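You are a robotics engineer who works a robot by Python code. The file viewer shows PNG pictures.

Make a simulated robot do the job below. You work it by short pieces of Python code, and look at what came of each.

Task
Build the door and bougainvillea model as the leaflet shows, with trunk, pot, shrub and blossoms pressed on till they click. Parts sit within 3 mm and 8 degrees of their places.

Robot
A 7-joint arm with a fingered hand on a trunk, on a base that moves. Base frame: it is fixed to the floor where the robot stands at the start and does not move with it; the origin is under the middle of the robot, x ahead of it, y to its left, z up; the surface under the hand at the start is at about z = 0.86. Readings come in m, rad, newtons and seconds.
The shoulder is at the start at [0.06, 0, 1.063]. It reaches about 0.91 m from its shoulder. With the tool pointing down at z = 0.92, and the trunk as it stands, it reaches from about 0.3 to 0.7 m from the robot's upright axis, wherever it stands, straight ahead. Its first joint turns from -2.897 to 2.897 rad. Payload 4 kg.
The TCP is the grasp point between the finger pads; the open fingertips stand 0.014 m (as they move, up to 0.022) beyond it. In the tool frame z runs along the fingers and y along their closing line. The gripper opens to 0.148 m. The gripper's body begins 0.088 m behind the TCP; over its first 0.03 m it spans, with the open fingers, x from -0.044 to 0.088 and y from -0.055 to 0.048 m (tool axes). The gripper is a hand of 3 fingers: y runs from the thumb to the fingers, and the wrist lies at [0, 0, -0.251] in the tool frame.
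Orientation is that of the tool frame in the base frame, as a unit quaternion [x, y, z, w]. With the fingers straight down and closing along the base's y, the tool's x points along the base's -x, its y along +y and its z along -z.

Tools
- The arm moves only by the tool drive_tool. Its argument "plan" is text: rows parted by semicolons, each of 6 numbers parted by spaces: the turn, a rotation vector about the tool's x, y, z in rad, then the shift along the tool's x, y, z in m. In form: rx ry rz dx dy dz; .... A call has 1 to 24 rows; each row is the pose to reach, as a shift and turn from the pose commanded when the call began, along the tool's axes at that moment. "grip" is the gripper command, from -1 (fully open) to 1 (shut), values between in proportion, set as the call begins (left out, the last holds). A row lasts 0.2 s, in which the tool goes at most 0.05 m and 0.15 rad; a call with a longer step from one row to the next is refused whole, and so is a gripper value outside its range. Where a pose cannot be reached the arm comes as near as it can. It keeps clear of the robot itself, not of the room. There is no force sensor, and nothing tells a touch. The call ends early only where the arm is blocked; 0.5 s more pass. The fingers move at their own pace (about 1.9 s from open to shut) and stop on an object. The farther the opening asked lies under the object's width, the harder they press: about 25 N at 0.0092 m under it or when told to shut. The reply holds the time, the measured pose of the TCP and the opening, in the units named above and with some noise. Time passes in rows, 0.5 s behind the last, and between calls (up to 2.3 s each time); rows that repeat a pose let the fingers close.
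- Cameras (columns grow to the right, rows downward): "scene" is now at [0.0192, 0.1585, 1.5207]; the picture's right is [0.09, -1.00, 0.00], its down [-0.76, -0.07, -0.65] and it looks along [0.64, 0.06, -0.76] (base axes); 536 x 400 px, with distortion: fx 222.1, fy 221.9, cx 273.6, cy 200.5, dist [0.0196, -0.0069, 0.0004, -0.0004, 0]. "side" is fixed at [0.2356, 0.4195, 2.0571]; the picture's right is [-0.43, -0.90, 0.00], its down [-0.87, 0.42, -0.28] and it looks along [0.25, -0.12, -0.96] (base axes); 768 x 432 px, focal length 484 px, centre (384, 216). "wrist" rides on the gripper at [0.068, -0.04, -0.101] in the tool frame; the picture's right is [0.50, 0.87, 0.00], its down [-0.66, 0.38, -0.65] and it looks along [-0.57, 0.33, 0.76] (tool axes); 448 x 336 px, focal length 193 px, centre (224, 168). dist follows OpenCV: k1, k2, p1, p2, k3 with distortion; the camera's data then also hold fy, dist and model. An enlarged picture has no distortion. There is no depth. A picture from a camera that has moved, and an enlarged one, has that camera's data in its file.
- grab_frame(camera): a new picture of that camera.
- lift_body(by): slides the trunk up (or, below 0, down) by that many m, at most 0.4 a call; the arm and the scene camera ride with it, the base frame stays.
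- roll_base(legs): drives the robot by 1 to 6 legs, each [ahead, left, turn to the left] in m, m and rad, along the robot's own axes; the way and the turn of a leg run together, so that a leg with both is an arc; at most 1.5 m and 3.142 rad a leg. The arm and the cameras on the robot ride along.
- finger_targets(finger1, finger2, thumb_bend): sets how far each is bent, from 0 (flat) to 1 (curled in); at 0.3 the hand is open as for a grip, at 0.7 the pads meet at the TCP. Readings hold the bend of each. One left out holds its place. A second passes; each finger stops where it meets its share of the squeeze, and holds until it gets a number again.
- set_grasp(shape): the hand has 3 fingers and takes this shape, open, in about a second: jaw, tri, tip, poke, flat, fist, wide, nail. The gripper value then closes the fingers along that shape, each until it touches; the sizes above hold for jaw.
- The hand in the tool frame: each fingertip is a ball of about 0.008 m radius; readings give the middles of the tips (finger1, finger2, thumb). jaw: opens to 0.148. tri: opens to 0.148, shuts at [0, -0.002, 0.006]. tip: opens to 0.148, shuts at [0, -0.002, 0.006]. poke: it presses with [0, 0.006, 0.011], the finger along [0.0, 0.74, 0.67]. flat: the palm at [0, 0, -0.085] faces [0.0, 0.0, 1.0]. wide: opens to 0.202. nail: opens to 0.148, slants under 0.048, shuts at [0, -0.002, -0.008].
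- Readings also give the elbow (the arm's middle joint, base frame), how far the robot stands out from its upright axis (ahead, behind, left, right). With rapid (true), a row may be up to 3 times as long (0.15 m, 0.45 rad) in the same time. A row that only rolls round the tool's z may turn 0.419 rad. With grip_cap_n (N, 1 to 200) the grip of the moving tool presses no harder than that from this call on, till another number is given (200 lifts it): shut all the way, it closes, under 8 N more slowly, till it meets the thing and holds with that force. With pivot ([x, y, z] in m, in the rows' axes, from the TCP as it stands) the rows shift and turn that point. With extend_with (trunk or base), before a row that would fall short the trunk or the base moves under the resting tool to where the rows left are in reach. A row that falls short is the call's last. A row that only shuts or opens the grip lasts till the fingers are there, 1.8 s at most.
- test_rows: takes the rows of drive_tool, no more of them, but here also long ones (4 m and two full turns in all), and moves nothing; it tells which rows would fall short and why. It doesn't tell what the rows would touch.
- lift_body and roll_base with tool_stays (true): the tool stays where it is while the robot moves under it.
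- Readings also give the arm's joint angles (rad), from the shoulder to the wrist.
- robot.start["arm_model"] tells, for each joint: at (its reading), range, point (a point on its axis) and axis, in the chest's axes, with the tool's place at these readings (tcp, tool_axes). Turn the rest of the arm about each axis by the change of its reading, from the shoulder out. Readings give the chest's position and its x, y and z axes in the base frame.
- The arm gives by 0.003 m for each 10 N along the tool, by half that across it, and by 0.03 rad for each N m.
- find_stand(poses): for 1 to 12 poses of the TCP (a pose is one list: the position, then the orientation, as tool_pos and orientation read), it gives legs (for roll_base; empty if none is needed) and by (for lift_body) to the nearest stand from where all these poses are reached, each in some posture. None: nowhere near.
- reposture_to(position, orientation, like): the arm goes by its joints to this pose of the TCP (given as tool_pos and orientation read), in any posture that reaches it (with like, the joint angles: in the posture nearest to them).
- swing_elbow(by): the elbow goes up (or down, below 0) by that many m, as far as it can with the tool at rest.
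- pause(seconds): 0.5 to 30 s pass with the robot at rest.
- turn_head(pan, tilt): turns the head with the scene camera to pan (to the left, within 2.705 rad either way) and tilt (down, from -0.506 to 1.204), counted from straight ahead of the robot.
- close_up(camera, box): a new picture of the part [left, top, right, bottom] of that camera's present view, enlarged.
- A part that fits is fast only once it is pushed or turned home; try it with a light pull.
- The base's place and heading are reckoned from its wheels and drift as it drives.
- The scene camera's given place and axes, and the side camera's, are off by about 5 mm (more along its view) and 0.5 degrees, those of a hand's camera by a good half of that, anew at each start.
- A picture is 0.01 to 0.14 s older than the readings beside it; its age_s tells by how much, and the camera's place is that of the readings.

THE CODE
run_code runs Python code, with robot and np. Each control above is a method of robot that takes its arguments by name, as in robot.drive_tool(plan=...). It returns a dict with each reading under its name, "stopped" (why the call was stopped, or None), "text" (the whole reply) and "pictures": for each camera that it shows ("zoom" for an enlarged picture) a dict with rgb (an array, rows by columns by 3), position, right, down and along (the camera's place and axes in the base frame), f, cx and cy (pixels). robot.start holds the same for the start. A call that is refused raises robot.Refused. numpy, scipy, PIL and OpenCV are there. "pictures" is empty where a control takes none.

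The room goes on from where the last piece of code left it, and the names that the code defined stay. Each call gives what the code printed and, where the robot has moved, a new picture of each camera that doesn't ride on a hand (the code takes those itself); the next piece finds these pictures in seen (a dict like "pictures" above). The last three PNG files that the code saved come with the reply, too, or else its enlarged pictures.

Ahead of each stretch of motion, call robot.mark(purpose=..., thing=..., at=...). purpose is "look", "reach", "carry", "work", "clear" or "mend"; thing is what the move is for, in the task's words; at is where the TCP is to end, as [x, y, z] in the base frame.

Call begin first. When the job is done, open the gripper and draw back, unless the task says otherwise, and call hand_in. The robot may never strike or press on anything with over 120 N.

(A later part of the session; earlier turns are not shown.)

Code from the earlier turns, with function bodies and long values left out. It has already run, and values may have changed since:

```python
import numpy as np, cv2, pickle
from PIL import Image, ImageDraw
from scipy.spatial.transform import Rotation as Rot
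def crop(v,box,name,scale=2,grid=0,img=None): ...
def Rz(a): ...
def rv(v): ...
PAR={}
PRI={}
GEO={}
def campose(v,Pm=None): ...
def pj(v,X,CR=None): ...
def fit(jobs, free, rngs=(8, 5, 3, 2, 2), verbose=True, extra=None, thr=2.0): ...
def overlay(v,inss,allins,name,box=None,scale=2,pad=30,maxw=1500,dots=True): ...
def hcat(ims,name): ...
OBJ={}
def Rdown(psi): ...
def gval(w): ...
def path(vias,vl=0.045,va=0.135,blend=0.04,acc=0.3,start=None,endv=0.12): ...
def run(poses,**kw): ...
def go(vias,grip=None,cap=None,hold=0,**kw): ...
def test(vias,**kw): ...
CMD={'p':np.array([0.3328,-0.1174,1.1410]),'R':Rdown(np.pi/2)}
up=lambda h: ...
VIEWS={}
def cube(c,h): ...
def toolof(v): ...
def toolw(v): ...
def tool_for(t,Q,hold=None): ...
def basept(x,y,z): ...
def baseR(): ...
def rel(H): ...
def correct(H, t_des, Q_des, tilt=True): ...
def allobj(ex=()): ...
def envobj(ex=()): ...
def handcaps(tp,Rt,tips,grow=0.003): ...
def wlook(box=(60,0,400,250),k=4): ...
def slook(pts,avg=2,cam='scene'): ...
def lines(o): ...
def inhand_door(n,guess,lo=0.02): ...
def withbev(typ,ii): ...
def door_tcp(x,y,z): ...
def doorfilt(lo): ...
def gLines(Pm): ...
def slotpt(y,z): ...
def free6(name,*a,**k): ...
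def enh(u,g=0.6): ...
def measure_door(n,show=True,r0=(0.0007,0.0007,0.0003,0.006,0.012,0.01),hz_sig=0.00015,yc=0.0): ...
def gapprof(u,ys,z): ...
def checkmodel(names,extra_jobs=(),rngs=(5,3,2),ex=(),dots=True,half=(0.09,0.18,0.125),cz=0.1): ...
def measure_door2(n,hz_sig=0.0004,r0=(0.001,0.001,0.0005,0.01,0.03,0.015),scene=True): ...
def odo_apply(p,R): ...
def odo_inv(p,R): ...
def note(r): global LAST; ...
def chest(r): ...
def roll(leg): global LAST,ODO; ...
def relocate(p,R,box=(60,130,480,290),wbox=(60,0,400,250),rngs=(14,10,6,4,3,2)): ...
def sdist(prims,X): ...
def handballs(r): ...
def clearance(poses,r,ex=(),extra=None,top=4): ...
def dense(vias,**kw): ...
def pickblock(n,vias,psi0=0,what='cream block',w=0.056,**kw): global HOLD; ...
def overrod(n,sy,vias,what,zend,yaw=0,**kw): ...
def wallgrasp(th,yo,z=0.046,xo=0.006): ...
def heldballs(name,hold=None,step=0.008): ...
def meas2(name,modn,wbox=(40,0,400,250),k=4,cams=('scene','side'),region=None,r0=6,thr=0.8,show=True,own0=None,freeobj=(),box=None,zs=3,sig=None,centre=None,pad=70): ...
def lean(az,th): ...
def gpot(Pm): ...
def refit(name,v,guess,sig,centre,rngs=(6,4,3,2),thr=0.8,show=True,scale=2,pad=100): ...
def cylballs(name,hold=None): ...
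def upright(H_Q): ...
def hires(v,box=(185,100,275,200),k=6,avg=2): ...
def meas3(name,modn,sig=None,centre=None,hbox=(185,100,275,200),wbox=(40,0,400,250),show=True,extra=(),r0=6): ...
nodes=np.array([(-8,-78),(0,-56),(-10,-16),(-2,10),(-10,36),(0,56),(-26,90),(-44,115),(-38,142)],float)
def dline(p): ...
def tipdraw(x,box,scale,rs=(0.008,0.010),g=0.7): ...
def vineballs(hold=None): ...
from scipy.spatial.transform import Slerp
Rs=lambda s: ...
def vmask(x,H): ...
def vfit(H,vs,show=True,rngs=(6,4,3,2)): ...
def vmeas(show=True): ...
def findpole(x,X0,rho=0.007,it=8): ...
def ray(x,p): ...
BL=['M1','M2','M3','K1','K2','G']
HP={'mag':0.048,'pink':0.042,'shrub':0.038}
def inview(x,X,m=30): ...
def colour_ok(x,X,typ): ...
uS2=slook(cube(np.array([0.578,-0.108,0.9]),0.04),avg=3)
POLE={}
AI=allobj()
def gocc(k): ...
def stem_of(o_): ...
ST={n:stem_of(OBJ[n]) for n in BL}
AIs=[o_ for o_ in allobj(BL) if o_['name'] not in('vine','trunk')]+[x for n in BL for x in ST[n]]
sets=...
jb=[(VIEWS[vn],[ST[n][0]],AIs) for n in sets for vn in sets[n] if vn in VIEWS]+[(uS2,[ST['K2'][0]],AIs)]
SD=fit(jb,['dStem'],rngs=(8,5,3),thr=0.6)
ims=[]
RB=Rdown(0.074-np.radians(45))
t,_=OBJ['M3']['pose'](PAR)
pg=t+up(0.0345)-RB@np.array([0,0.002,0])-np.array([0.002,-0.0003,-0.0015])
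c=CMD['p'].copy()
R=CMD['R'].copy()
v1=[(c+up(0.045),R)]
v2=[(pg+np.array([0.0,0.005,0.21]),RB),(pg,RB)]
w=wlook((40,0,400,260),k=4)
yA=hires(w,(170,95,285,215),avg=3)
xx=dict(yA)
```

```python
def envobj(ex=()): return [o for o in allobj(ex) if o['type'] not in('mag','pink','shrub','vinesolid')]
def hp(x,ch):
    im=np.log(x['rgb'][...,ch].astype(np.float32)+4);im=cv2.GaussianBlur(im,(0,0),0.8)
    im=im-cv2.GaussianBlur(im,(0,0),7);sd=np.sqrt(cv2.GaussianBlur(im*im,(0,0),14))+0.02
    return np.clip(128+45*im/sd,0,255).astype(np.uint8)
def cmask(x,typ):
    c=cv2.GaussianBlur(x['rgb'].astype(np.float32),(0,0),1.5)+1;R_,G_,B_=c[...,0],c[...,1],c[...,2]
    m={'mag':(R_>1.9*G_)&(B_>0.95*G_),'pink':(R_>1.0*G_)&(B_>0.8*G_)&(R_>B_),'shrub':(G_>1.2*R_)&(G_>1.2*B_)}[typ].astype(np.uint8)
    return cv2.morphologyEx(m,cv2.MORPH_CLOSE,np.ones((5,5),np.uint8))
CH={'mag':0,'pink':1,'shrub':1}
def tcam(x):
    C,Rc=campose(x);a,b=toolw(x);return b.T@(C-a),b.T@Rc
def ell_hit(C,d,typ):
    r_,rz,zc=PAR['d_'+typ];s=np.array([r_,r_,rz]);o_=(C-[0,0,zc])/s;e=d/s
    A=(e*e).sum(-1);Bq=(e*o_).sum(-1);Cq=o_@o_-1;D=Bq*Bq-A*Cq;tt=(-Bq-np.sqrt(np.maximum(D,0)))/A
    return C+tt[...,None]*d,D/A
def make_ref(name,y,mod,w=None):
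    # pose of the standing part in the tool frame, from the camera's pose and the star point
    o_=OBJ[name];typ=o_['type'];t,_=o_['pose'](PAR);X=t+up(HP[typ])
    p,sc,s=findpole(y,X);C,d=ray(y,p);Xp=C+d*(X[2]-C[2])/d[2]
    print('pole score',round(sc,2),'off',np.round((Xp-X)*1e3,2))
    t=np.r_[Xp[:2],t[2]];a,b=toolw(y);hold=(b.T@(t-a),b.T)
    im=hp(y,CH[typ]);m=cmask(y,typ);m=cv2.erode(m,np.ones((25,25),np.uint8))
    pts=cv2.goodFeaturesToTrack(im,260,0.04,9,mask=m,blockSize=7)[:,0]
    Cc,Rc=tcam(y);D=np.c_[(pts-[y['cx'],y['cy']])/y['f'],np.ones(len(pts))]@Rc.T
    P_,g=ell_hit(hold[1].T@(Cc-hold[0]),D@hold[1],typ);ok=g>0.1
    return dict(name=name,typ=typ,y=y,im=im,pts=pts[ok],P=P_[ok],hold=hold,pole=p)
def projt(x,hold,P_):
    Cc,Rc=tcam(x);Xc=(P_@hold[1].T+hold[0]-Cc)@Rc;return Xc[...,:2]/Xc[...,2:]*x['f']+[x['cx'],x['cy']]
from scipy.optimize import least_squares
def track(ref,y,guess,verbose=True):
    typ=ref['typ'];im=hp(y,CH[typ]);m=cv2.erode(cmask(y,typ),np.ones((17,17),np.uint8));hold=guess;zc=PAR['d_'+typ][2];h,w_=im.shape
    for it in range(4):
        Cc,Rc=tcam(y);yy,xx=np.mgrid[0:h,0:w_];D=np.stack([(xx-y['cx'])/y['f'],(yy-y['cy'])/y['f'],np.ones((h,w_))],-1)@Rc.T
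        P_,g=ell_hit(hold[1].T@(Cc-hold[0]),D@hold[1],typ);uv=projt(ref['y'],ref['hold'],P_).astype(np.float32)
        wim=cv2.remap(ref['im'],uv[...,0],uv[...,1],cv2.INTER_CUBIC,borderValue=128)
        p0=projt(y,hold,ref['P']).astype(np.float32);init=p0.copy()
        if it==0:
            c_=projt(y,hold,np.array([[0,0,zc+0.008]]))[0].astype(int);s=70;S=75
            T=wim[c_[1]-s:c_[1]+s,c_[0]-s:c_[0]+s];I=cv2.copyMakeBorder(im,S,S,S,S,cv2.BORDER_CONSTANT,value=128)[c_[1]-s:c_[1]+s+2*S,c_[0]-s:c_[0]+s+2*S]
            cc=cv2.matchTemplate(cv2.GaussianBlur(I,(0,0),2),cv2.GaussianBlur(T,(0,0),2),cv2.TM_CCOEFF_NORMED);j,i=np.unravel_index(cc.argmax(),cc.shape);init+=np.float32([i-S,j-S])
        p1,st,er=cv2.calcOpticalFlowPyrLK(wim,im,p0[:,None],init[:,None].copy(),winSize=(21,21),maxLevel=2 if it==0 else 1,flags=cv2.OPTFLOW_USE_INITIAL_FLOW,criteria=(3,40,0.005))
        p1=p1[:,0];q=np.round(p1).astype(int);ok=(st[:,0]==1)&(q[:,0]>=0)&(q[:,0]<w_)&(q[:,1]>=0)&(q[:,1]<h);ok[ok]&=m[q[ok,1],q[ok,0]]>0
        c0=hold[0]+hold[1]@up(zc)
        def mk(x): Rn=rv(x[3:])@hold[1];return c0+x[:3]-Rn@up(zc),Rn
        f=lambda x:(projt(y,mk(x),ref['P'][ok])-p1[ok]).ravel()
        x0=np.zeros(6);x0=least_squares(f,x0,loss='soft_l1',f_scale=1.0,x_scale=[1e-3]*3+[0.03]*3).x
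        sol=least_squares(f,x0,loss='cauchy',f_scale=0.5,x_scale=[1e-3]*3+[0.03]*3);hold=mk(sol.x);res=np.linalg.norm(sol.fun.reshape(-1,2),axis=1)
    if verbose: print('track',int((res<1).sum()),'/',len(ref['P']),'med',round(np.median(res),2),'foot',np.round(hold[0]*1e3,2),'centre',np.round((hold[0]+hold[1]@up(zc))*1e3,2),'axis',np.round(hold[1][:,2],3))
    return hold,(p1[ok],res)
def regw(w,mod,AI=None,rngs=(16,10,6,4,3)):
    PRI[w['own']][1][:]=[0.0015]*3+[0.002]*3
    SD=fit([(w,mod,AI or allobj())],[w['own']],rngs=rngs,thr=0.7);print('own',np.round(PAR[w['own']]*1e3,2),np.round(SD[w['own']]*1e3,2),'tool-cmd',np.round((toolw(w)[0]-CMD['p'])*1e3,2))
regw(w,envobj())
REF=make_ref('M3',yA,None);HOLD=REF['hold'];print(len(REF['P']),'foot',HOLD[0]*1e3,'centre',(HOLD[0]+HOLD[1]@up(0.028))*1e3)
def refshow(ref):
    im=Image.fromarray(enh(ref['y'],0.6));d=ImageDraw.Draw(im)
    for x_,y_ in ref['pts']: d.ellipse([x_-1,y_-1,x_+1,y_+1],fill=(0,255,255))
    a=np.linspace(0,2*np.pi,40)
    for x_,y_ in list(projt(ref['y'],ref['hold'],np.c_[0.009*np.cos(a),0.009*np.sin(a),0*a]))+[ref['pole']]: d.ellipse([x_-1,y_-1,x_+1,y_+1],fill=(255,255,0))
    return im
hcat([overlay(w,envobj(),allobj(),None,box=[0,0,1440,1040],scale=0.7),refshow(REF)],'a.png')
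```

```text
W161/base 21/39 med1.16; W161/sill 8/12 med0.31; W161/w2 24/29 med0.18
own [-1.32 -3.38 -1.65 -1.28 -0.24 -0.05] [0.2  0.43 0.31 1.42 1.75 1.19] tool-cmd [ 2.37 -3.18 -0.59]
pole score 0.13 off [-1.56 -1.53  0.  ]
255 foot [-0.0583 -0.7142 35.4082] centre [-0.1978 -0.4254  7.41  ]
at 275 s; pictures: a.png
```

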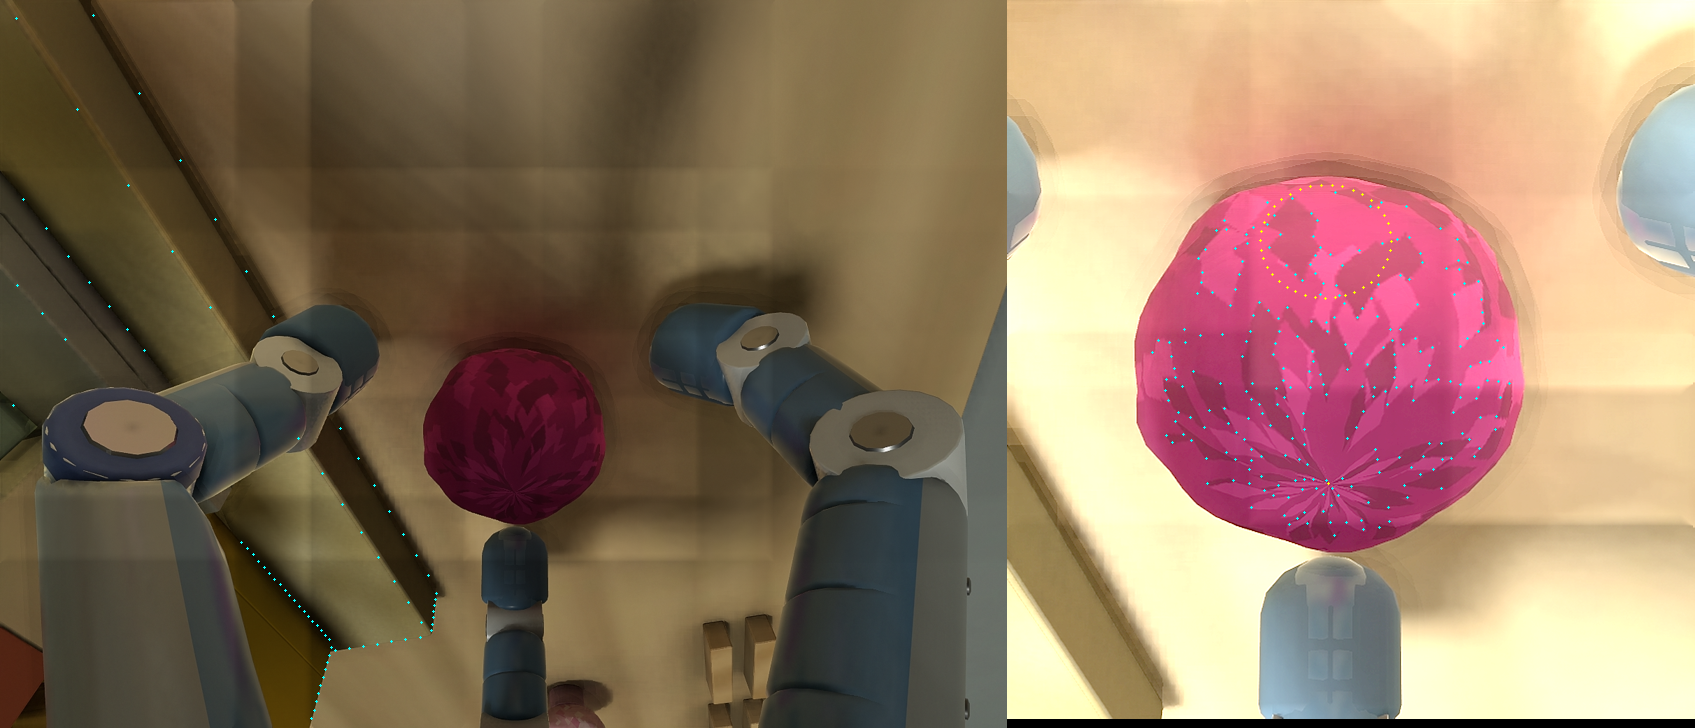

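```python
import dis
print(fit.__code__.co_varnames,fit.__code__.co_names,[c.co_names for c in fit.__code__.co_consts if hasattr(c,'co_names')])
calls=[]
def ex(*a): calls.append(len(a));return np.zeros(2)
try: fit([(w,envobj(),allobj())],[w['own']],rngs=(2,),thr=0.7,extra=ex,verbose=False);print(calls[:3])
except Exception as e: print('err',e)
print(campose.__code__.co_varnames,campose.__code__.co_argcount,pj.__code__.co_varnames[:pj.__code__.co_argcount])
for n in ['W120','W123','W125','W127','W129','W147','W150','W153','W156','W105','W110','W112','W114','W91','W94','W97']:
    x=VIEWS[n];print(n,np.round(PAR[x['own']]*1e3,2),np.round((toolof(x)[0]-x['tp'])*1e3,2),x['n'],np.round(x['Csd']*1e3,2))
print(w['n'],(toolof(w)[0]-w['tp'])*1e3,w['Csd'])
```

```text
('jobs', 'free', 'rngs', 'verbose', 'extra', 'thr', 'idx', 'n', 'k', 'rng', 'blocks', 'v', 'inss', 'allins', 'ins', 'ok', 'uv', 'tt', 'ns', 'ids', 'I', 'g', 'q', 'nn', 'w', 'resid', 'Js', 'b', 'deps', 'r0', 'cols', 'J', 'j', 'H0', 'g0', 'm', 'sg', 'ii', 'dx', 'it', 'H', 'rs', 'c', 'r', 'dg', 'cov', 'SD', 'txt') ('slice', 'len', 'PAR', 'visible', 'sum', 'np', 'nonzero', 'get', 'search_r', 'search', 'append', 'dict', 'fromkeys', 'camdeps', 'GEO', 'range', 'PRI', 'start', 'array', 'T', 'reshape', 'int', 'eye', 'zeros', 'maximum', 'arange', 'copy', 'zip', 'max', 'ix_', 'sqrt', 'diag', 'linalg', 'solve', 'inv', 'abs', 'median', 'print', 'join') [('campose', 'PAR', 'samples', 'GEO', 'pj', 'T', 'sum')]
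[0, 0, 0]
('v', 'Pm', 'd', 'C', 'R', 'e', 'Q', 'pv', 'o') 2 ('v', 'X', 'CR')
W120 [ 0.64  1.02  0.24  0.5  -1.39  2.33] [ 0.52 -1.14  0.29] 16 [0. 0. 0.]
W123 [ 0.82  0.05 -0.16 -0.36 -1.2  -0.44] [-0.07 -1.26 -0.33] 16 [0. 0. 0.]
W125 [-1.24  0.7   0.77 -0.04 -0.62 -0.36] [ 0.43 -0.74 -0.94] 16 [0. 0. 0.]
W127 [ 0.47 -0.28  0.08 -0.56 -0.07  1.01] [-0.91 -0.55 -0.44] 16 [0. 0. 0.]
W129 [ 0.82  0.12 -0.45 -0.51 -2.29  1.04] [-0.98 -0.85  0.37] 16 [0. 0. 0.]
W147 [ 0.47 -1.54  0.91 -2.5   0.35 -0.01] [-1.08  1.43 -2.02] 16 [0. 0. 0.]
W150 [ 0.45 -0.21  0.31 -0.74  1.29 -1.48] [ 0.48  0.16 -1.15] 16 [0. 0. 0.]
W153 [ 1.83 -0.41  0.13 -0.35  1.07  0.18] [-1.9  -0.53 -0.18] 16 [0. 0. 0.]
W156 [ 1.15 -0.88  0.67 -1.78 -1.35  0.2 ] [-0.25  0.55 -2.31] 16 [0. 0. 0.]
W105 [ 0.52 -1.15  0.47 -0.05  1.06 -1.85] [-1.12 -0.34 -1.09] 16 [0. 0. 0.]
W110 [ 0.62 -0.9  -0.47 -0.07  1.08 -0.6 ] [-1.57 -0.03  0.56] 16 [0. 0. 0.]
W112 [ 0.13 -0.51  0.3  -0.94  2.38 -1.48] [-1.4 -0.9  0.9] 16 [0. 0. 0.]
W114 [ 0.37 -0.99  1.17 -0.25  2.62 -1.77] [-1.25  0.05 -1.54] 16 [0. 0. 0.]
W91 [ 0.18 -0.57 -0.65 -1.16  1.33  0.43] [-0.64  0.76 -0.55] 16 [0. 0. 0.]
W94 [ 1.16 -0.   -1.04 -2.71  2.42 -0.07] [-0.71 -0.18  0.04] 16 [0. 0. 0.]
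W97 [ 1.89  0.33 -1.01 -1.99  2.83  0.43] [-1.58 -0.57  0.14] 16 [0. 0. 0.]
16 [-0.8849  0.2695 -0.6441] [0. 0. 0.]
at 275 s; pictures: none, as the robot has not moved
```

```python
def regpole(w,y,name,mod,sp=0.0004):
    o_=OBJ[name];X=o_['pose'](PAR)[0]+up(HP[o_['type']])
    a,b=toolof(w);m=np.r_[(w['tp']-a)/2,0,0,0];PAR[w['own']][:]=m;PRI[w['own']]=(m.copy(),np.array([0.0009,0.0009,0.0006]+[0.0018]*3))
    p,sc,s=findpole(y,X,rho=0.008)
    def ex():
        C,d=ray(y,p);e=(X-C)-((X-C)@d)*d;return e/sp
    from scipy.optimize import least_squares as LS
    def f(x): PAR[w['own']][:]=x;return np.r_[ex(),(x-m)/PRI[w['own']][1]]
    x=LS(f,m,x_scale=1e-3).x;PAR[w['own']][:]=x;print('pole only',np.round(x*1e3,2),'prior',np.round(m[:3]*1e3,2))
    if mod:
        SD=fit([(w,mod,allobj())],[w['own']],rngs=(6,4,3),thr=0.7,extra=ex)
        print('with edges',np.round(PAR[w['own']]*1e3,2),np.round(SD[w['own']]*1e3,2))
    print('tool-cmd',np.round((toolw(w)[0]-CMD['p'])*1e3,2))
regpole(w,yA,'M3',envobj())
REF=make_ref('M3',yA,None);HOLD=REF['hold'];print(len(REF['P']),'foot',HOLD[0]*1e3,'centre',(HOLD[0]+HOLD[1]@up(0.028))*1e3)
ww=dict(w);ww['rgb']=enh(w,0.7)
hcat([overlay(ww,envobj(),allobj(),None,box=[0,0,800,1040],scale=1),overlay(dict(yA,rgb=enh(yA,0.7)),[OBJ['M3']],allobj(),None,box=[0,0,690,720],scale=1.1)],'a.png')
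```

```text
pole only [ 0.54 -0.07  0.29 -0.    0.    0.  ] prior [ 0.44 -0.13  0.32]
W161/base 22/39 med0.61; W161/sill 10/14 med0.26; W161/w2 21/28 med0.30
with edges [ 0.46 -0.28  0.42 -0.24 -0.04  0.77] [0.19 0.38 0.28 1.23 1.58 1.1 ]
tool-cmd [ 4.14 -0.07  1.48]
pole score 0.13 off [-0.13 -0.37  0.  ]
247 foot [-1.7655  0.3184 37.4946] centre [-1.8866  0.5838  9.4962]
at 275 s; pictures: a.png
```

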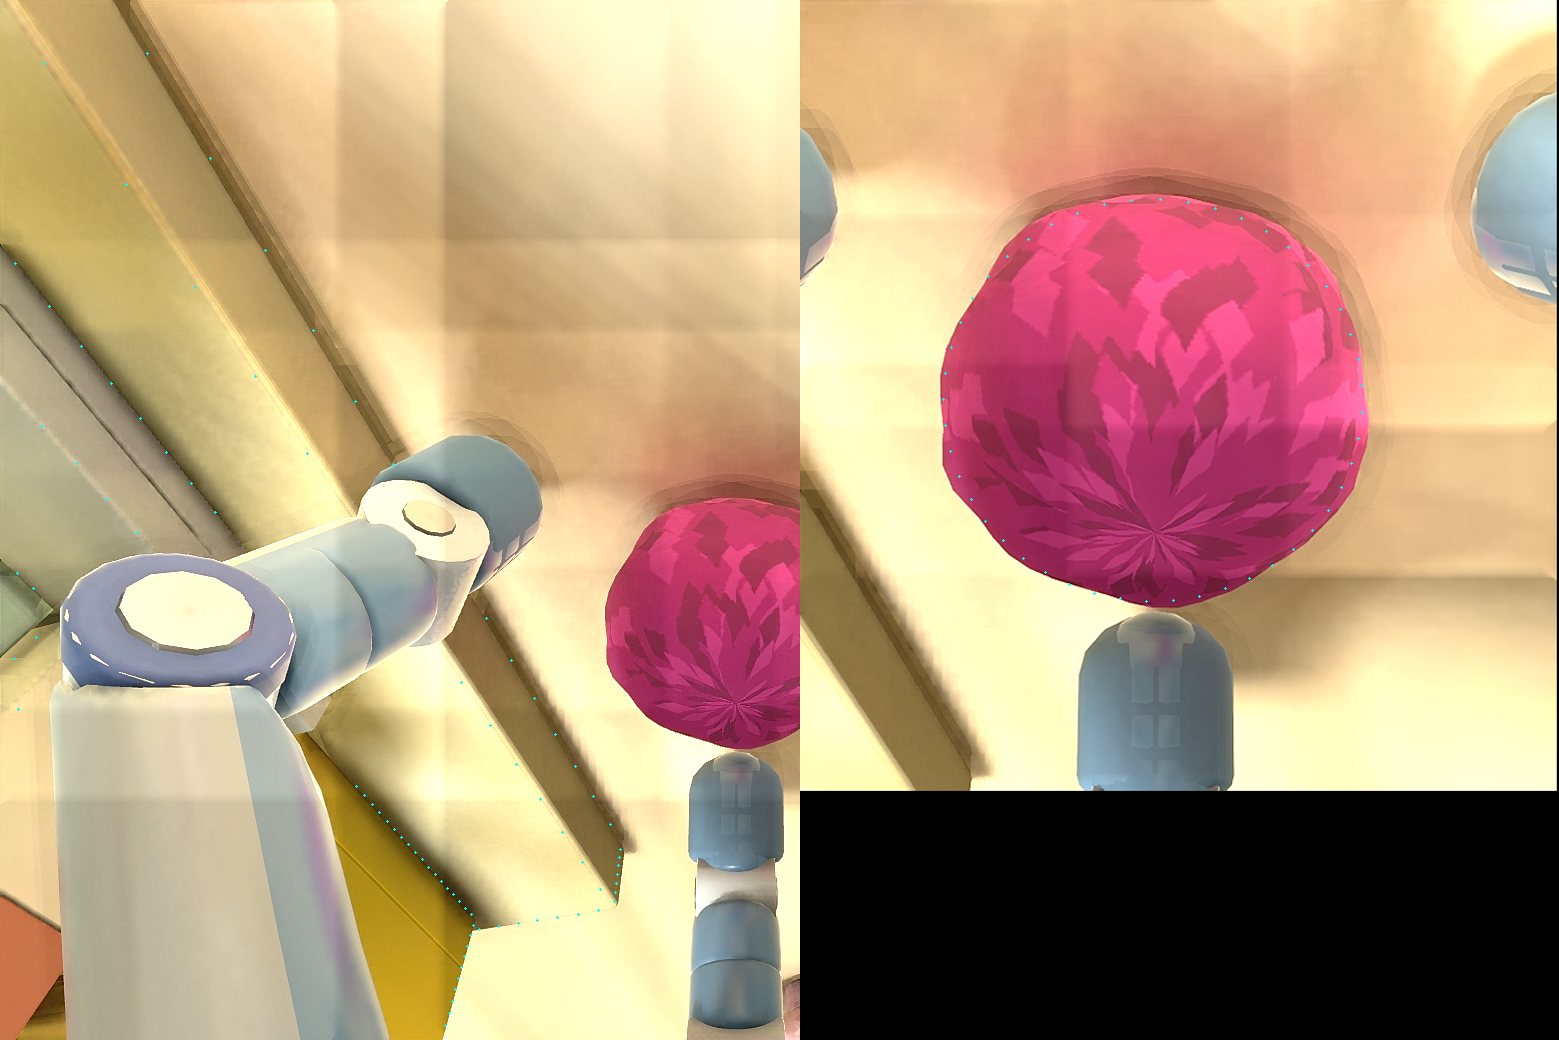

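```python
def closeon(want=(0,0.0015,0.0075),cap=20,n=8):
    global HOLD,yB
    zc=PAR['d_'+REF['typ']][2];s=HOLD[0]+HOLD[1]@up(zc)-np.array(want)
    c=CMD['p']+CMD['R']@s;R=CMD['R'];r=run([(c,R)]*n,grip=1,grip_cap_n=cap)
    w=wlook((170,95,285,215),k=6);yB=hires(w,(170,95,285,215),avg=2)
    HOLD,inf=track(REF,yB,(HOLD[0]-s,HOLD[1]));return inf
def trshow(y,hold,inf,name=None,g=0.6):
    im=Image.fromarray(enh(y,g));d=ImageDraw.Draw(im)
    for (x_,y_),e in zip(*inf): d.ellipse([x_-1.5,y_-1.5,x_+1.5,y_+1.5],fill=(0,255,255) if e<1 else (255,120,0))
    a=np.linspace(0,2*np.pi,40)
    for x_,y_ in projt(y,hold,np.r_[np.c_[0.009*np.cos(a),0.009*np.sin(a),0*a],[[0,0,HP[REF['typ']]]]]): d.ellipse([x_-1,y_-1,x_+1,y_+1],fill=(255,255,0))
    if name: im.save(name)
    return im
inf=closeon();trshow(yB,HOLD,inf,'a.png')
```

```text
t 277.2 pos [0.5848 0.0831 0.9006] err mm [ 3.4 -0.2  0.3] mrad [-9.1 -4.2 -3.6] w 0.0279 r [12.8 12.  14.6] tz [0.9 2.2 2.1] stop None
track 2 / 247 med 13.84 foot [-16.3   15.6   25.29] centre [-8.34  9.34 -0.94] axis [ 0.283 -0.223 -0.933]
at 277 s; pictures: scene, side, a.png
```

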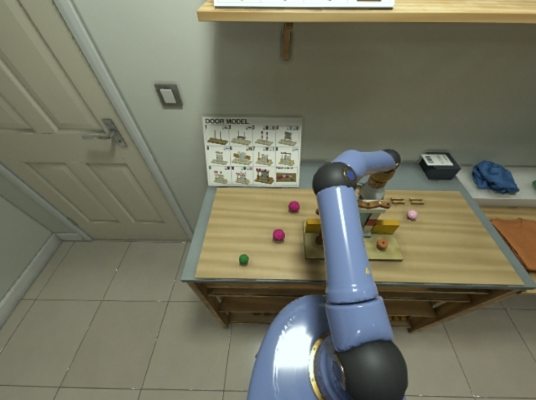

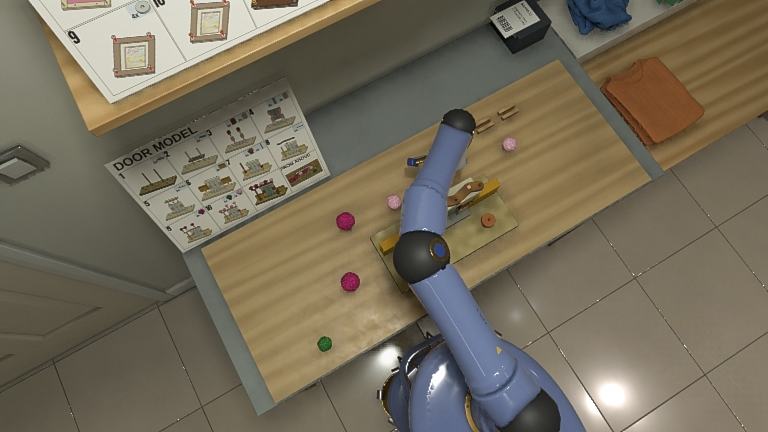

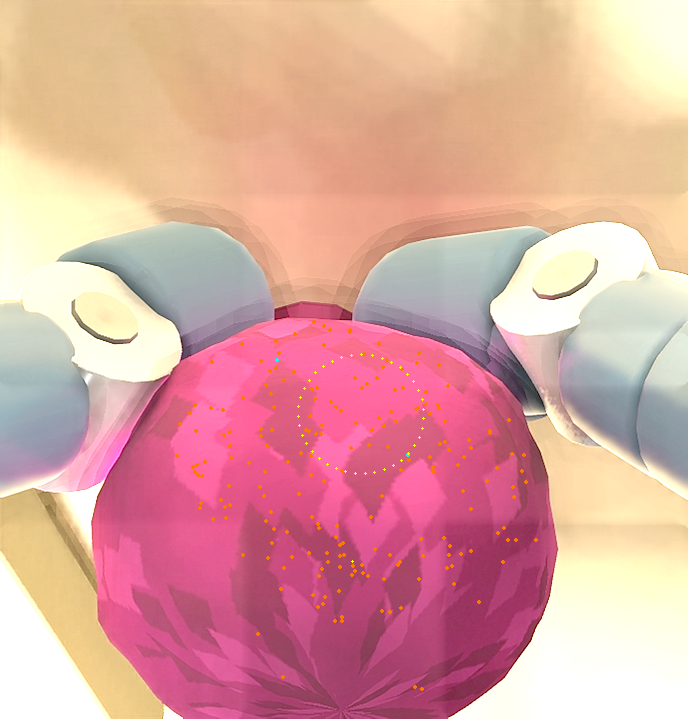

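```python
w=wlook((160,95,295,250),k=6);yB=hires(w,(160,95,295,250),avg=3)
def polehold(y,typ,zt,Q0=None,px=None):
    pass
def search_track(ref,y,zs,h0,verbose=True):
    best=None
    for z in zs:
        try: hh,inf=track(ref,y,(np.array([0,0.001,z]),h0[1]),verbose=False)
        except Exception as e: continue
        n=int((inf[1]<1).sum())
        if best is None or n>best[0]: best=(n,hh)
    return track(ref,y,best[1],verbose)
HOLD,inf=search_track(REF,yB,np.arange(0.008,0.024,0.003),REF['hold']);trshow(yB,HOLD,inf,'a.png');print(w['tips']*1e3)
```

```text
track 127 / 247 med 0.86 foot [-1.32 -1.4   8.03] centre [ -1.35   0.77 -20.  ] axis [-0.001  0.077 -0.997]
[[ 10.5   7.3   0.9]
 [-10.    6.6   2.2]
 [ -0.2 -14.6   2.1]]
at 277 s; pictures: a.png
```

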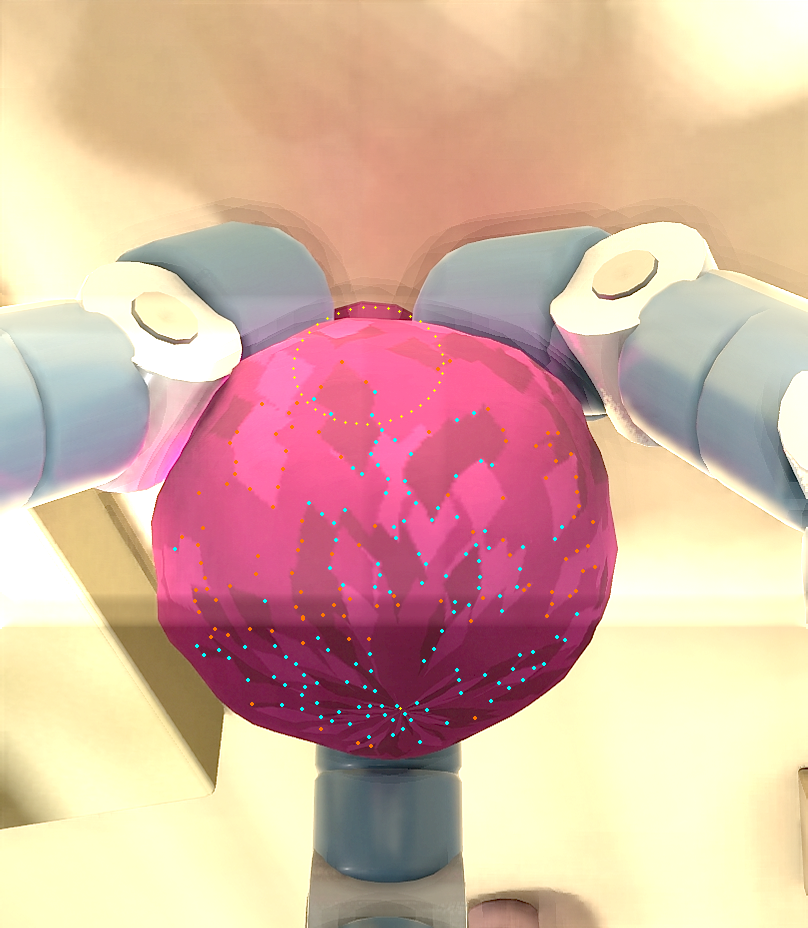

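```python
VP=PAR['dVineP'][:10].reshape(5,2).copy();VP[4]=[-0.038,0.142]
def pegpos(i,h=0):
    t,Q=OBJ['vine']['pose'](PAR);return t+Q@np.r_[VP[i],0.0099+h]
def blossomballs(hold=None):
    ht,hR=hold or HOLD;r_,rz,zc=PAR['d_'+REF['typ']];return np.array([[*(ht+hR@up(zc)),r_+0.001],[*(ht+hR@up(0.009)),0.009]])
c=CMD['p'].copy();R=CMD['R'].copy();B=baseR()
RB=Rdown(0.074-np.radians(60));Qd=upright(RB@HOLD[1])
ph,Rh=tool_for(pegpos(1,0.020),Qd);ph=ph-np.array([0.002,-0.0003,-0.001]);Rh=rv(np.array([0.007,0.005,0]))@Rh
vias=[(c+np.array([-0.005,0,0.20]),R),(ph+np.array([0.02,-0.01,0.025]),Rh),(ph,Rh)]
out=clearance(dense(vias),0.015,ex=['M3'],extra=blossomballs(),top=5);test(vias)
robot.mark(purpose='carry',thing='magenta blossom',at=[float(x) for x in ph-up(0.015)])
r=go(vias,grip=1,cap=6)
BOXB=(160,95,295,250)
def bmeas(hbox=BOXB,free_vine=False,modn=('base','sill','lintel','trunk','w1','w2','B2','R2','B3','B1','R1','B4','pot'),peg=None,guess=None,usevine=True,show=True):
    global HOLD
    w=wlook((40,0,400,270),4);y=hires(w,hbox,avg=2);name=REF['name']
    hold,inf=track(REF,y,guess or HOLD);HOLD=hold
    PRI[w['own']][1][:]=[0.0012]*3+[0.003]*3
    others=[n for n in BL if n!=name]
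    Vv=OBJ['vine']
    if free_vine: Vv=free6('vine',*OBJ['vine']['pose'](PAR),tag='_'+w['name'])
    for rn in((12,8,5),(4,3,2)):
        a,b=toolw(w);caps=handcaps(a,b,w['tips'],0.003)[0]
        r_,rz,zc=PAR['d_'+REF['typ']];cc=a+b@(hold[0]+hold[1]@up(zc));ft=a+b@(hold[0]+hold[1]@up(0.006))
        caps=caps+[(cc,cc+up(1e-4),r_+0.002),(ft,cc,0.0115)]
        for n in others:
            t_,_=OBJ[n]['pose'](PAR);r2,_,z2=PAR['d_'+OBJ[n]['type']];caps.append((t_+up(z2),t_+up(z2+1e-4),r2+0.002));caps.append((t_+up(0.005),t_+up(z2),0.011))
        w['caps']=caps;AI=allobj([name,'vine','vinesolid'])
        jb=[(vmask(w,Vv),[OBJ[n] for n in modn],AI)]+([(w,[Vv],AI+[Vv])] if usevine else [])
        SD=fit(jb,[w['own']]+([Vv['key']] if free_vine else []),rngs=rn,thr=0.6,verbose=False)
    a,b=toolw(w);t,Q=a+b@hold[0],b@hold[1]
    H=free6(name,t,Q,tag='_'+w['name']);B=baseR()
    print('own',np.round(PAR[w['own']]*1e3,2),'sd',np.round(SD[w['own']][:3]*1e3,2),'tool-cmd',np.round((a-CMD['p'])*1e3,2))
    if peg is not None: print('foot - peg',np.round(B.T@(t-peg)*1e3,2),'axis',np.round(B.T@Q[:,2]*1e3,1),'tips low',np.round((np.array([(a+b@tp)[2] for tp in w['tips']])-0.0115-peg[2])*1e3,1))
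    if free_vine: print('vine',*rel(Vv),'sd',np.round(SD[Vv['key']]*1e3,2))
    if show:
        we=dict(w,rgb=enh(w,0.7));wm=dict(jb[0][0],rgb=we['rgb']);bx=[200,0,1300,1080]
        i1=overlay(wm,jb[0][1],AI,None,box=bx,scale=0.9,maxw=1200);i2=overlay(we,[Vv],AI+[Vv],None,box=bx,scale=0.9,maxw=1200)
        A1,A2=np.array(i1),np.array(i2);cy=(A2[...,0]<60)&(A2[...,1]>200)&(A2[...,2]>200);A1[cy]=(255,255,0)
        hcat([Image.fromarray(A1),trshow(y,hold,inf)],'a.png')
    return H,w,y,Vv
H,w,y,Vv=bmeas(peg=pegpos(1))
```

```text
clearance mm: [(8.8, 'vine', 40), (12.1, 'vinesolid', 40), (22.5, 'lintel', 40), (26.3, 'base', 40), (42.5, 'B4', 3)]
every row is in reach
fingertips at the last pose, as now bent (base frame): [[0.482, 0.135, 1.091], [0.465, 0.123, 1.09], [0.461, 0.147, 1.089]]
t 279.8 pos [0.4659 0.1383 1.0918] err mm [ 0.8  0.9 -0.2] mrad [-3.5 -2.3 -0.2] w 0.0224 r [13.9 13.6 16.5] tz [3.2 3.3 5. ] stop None
track 133 / 247 med 0.85 foot [-1.33 -1.8  10.3 ] centre [ -1.54   0.87 -17.68] axis [-0.008  0.095 -0.995]
own [ 0.18 -1.2  -0.59 -1.54  3.78 -2.84] sd [0.06 0.04 0.14] tool-cmd [ 1.82  0.28 -0.89]
foot - peg [-0.32  0.8  17.82] axis [  9.3 -20.7 999.7] tips low [14.  14.  10.5]
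at 280 s; pictures: scene, side, a.png
```

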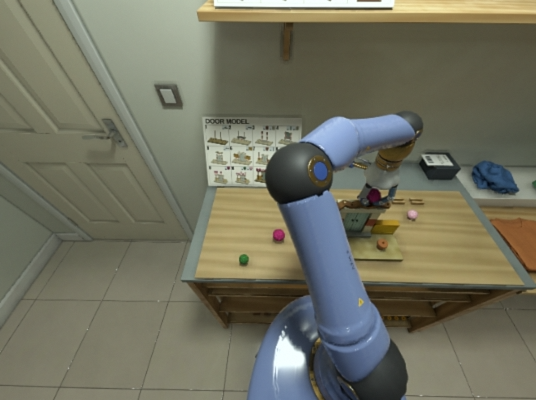

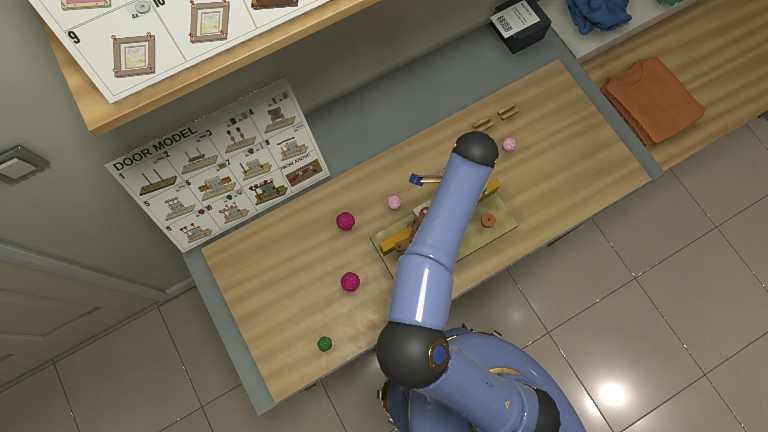

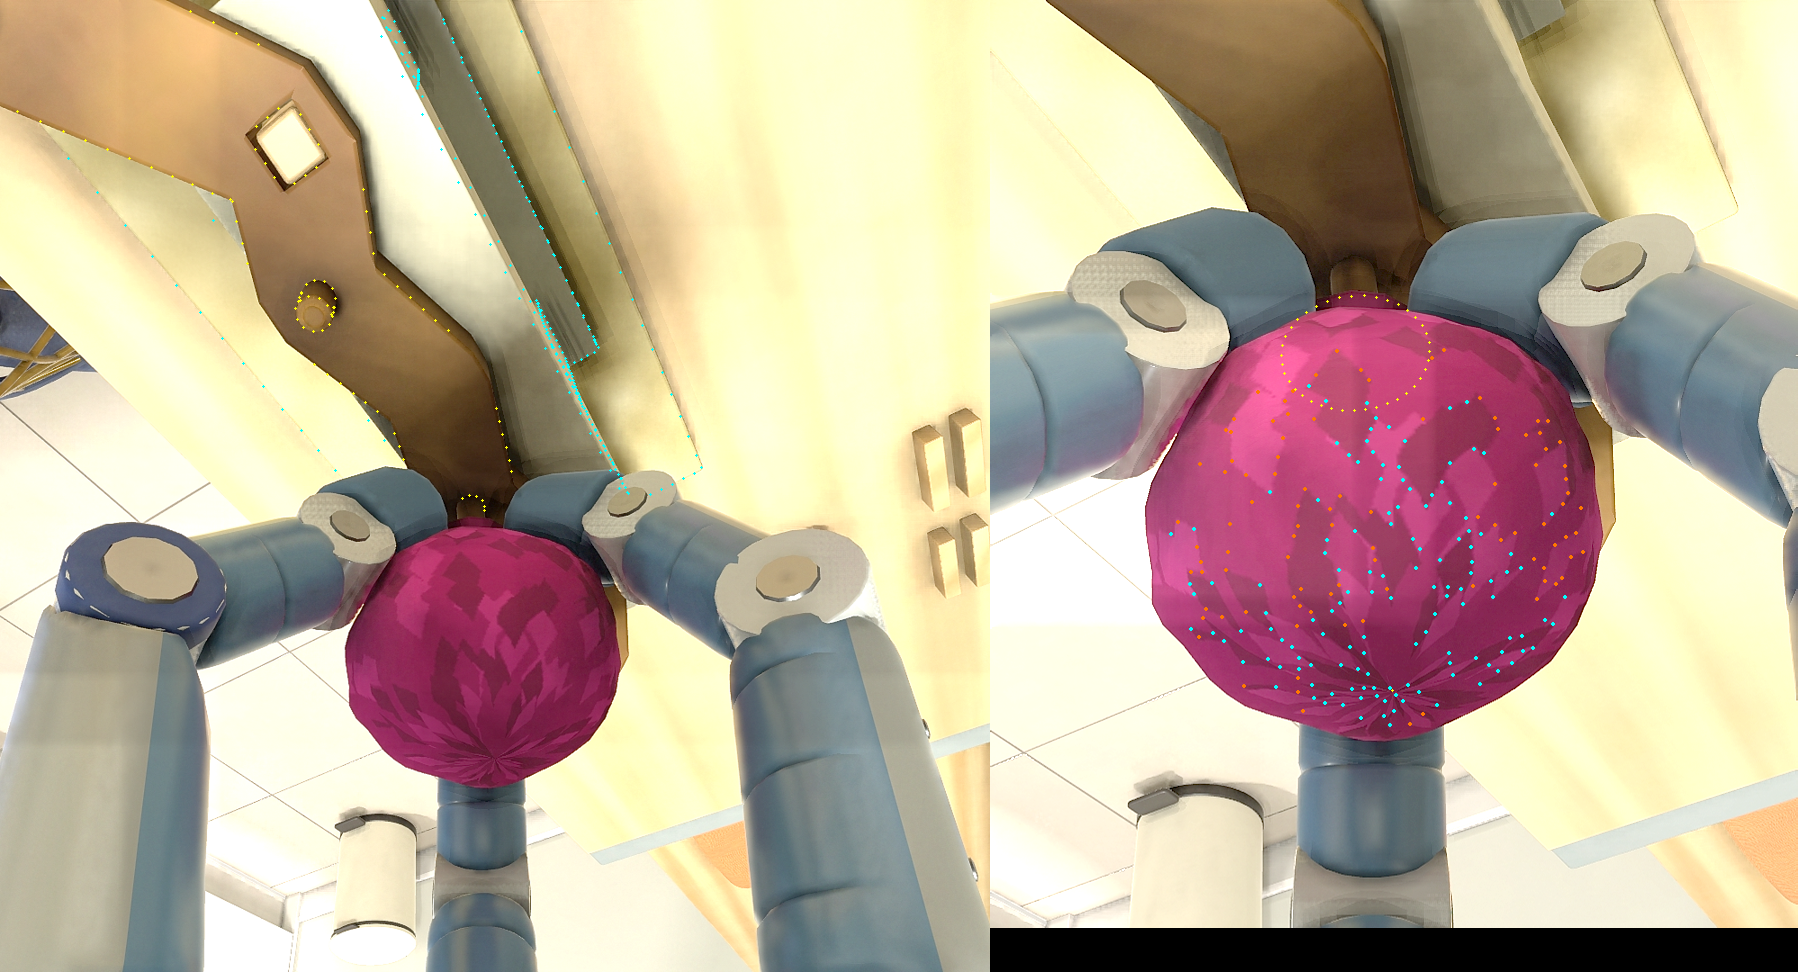

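```python
def scheck(H,peg,half=0.045,name='b.png',cams=('scene',),scale=3.5):
    t,Q=H['pose'](PAR);ims=[]
    for cam in cams:
        u_=slook(cube(peg+up(0.02),half),cam=cam,avg=3)
        if cam=='scene':
            ug=slook(cube(basept(-0.02,0,0.1),(0.07,0.17,0.09)),avg=1);fit([(ug,envobj(['vine']),allobj())],[ug['own']],rngs=(4,3,2),verbose=False);PAR[u_['own']][:]=PAR[ug['own']]
        im=crop(dict(u_,rgb=enh(u_,0.7)),[0,0,u_['rgb'].shape[1],u_['rgb'].shape[0]],None,scale);d=ImageDraw.Draw(im);a=np.linspace(0,2*np.pi,30)
        for X,col in((np.r_[np.c_[0.009*np.cos(a),0.009*np.sin(a),0*a],[[0,0,HP[H['type']]]]]@Q.T+t,(0,255,255)),(peg+np.c_[0.003*np.cos(a),0.003*np.sin(a),0*a][::2],(255,255,0))):
            for x_,y_ in (pj(u_,X)+.5)*scale-.5: d.ellipse([x_-1,y_-1,x_+1,y_+1],fill=col)
        ims.append(im)
    hcat(ims,name);return u_
u_=scheck(H,pegpos(1))
```

```text
at 280 s; pictures: b.png
```

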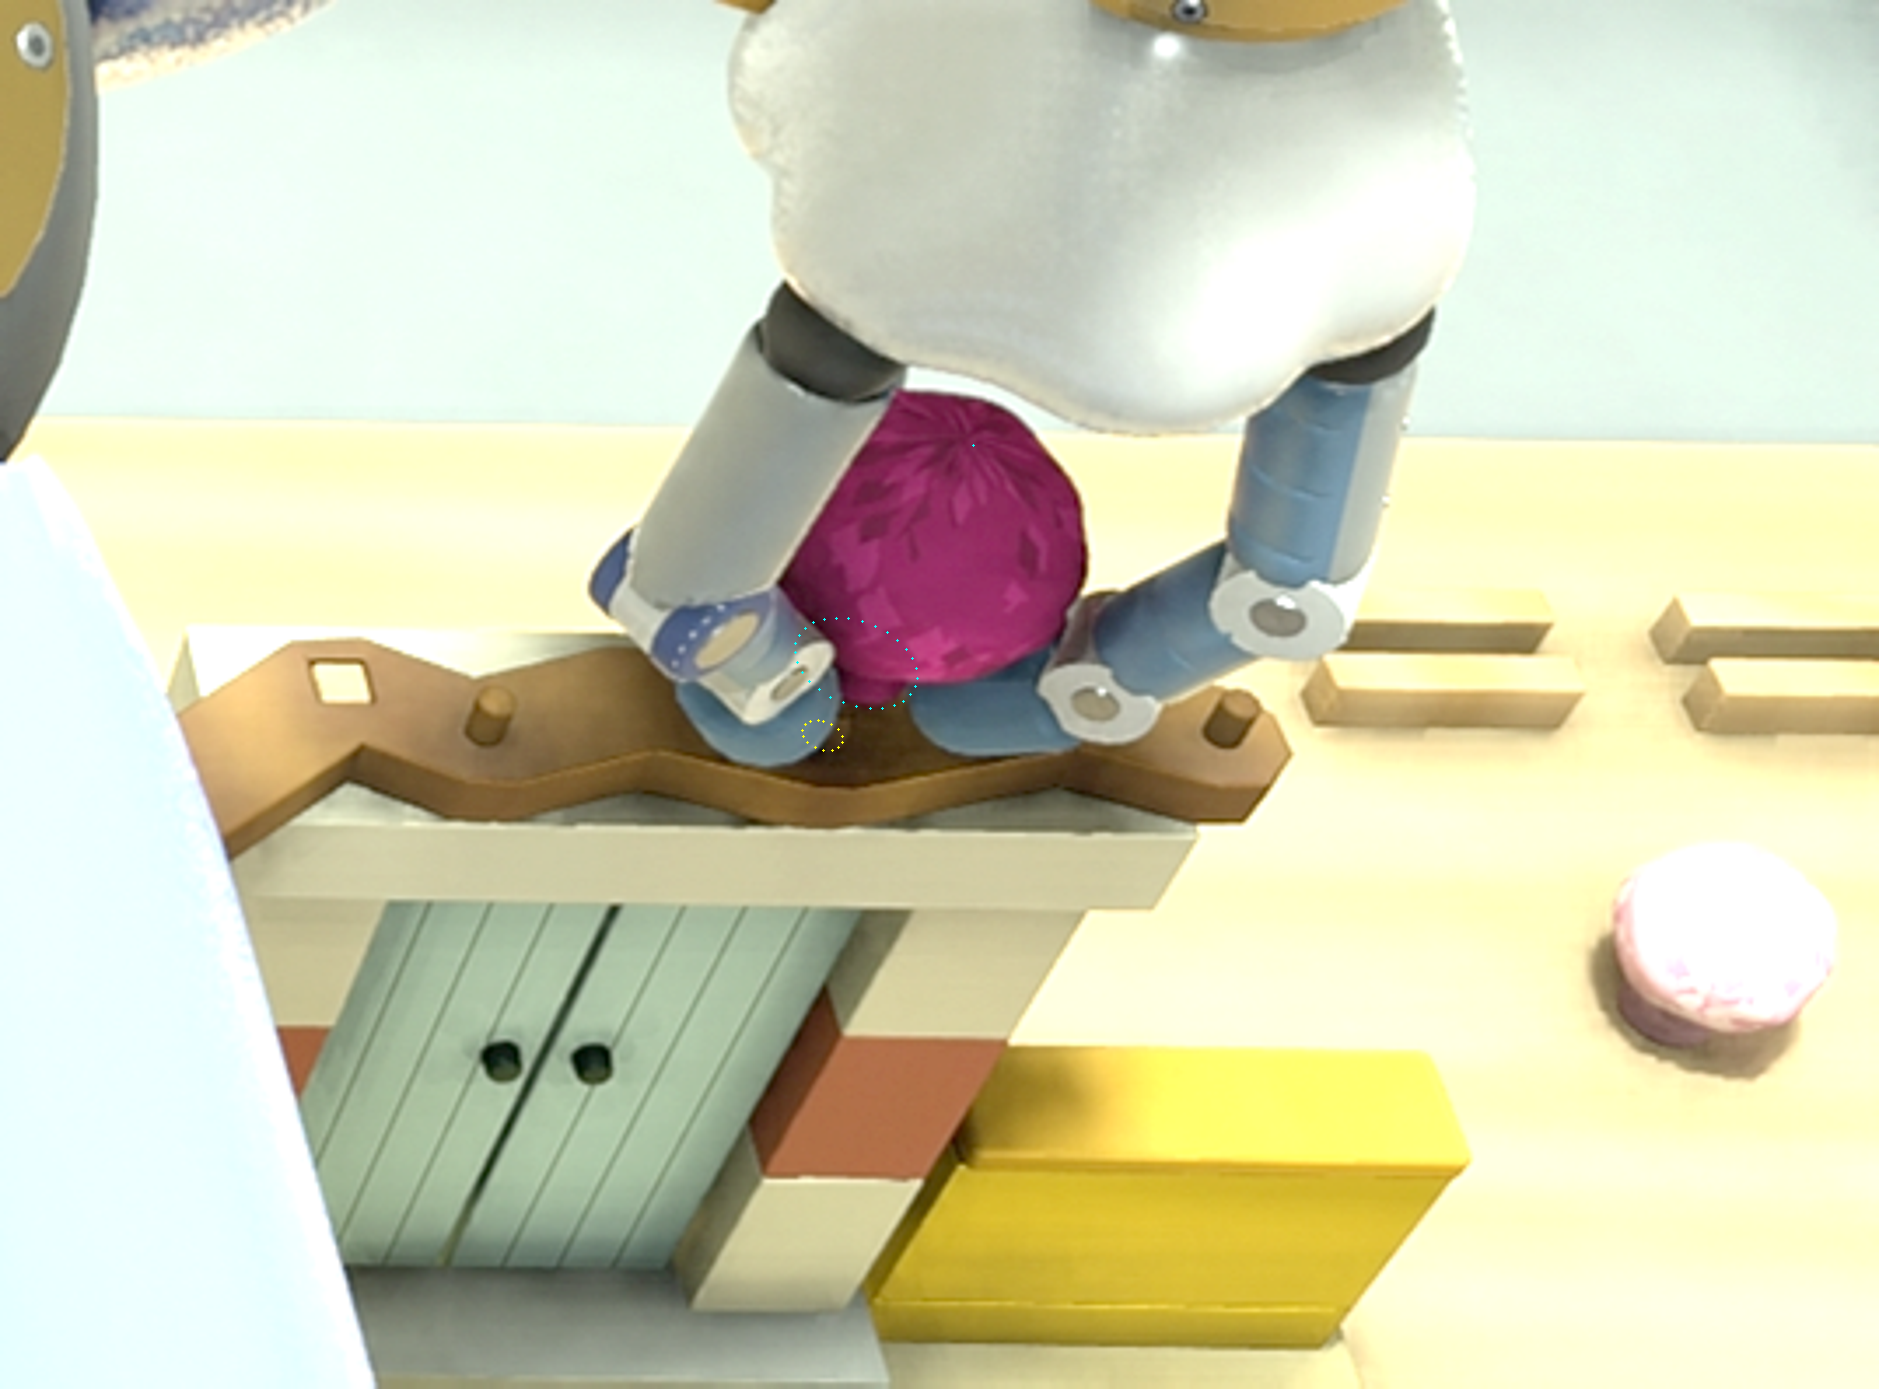

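```python
t,Q=H['pose'](PAR)
c0,R0=correct(H,pegpos(1,0.012),Rz(np.radians(28))@upright(Q))
sl=Slerp([0,1],Rot.from_matrix([CMD['R'],R0]));c=CMD['p'].copy()
r=run([(c+(c0-c)*s,Rs(s)) for s in(0.2,0.47,0.74,0.93,1)])
H,w,y,Vv=bmeas(peg=pegpos(1));u_=scheck(H,pegpos(1),half=0.03)
```

```text
t 281.2 pos [0.4664 0.1378 1.0855] err mm [ 0.9  1.  -0.7] mrad [-5.5 -6.1 -5.9] w 0.0224 r [13.9 13.6 16.5] tz [3.2 3.3 5. ] stop None
track 139 / 247 med 0.77 foot [-1.34 -1.72 10.29] centre [ -1.55   0.9  -17.7 ] axis [-0.007  0.093 -0.996]
own [ 1.53 -1.63 -0.7  -1.98  3.16  0.91] sd [0.13 0.06 0.22] tool-cmd [ 1.42  0.37 -1.18]
foot - peg [-0.03 -0.8  11.71] axis [  -4.4    4.7 1000. ] tips low [8.  8.1 4. ]
at 281 s; pictures: scene, side, a.png, b.png
```

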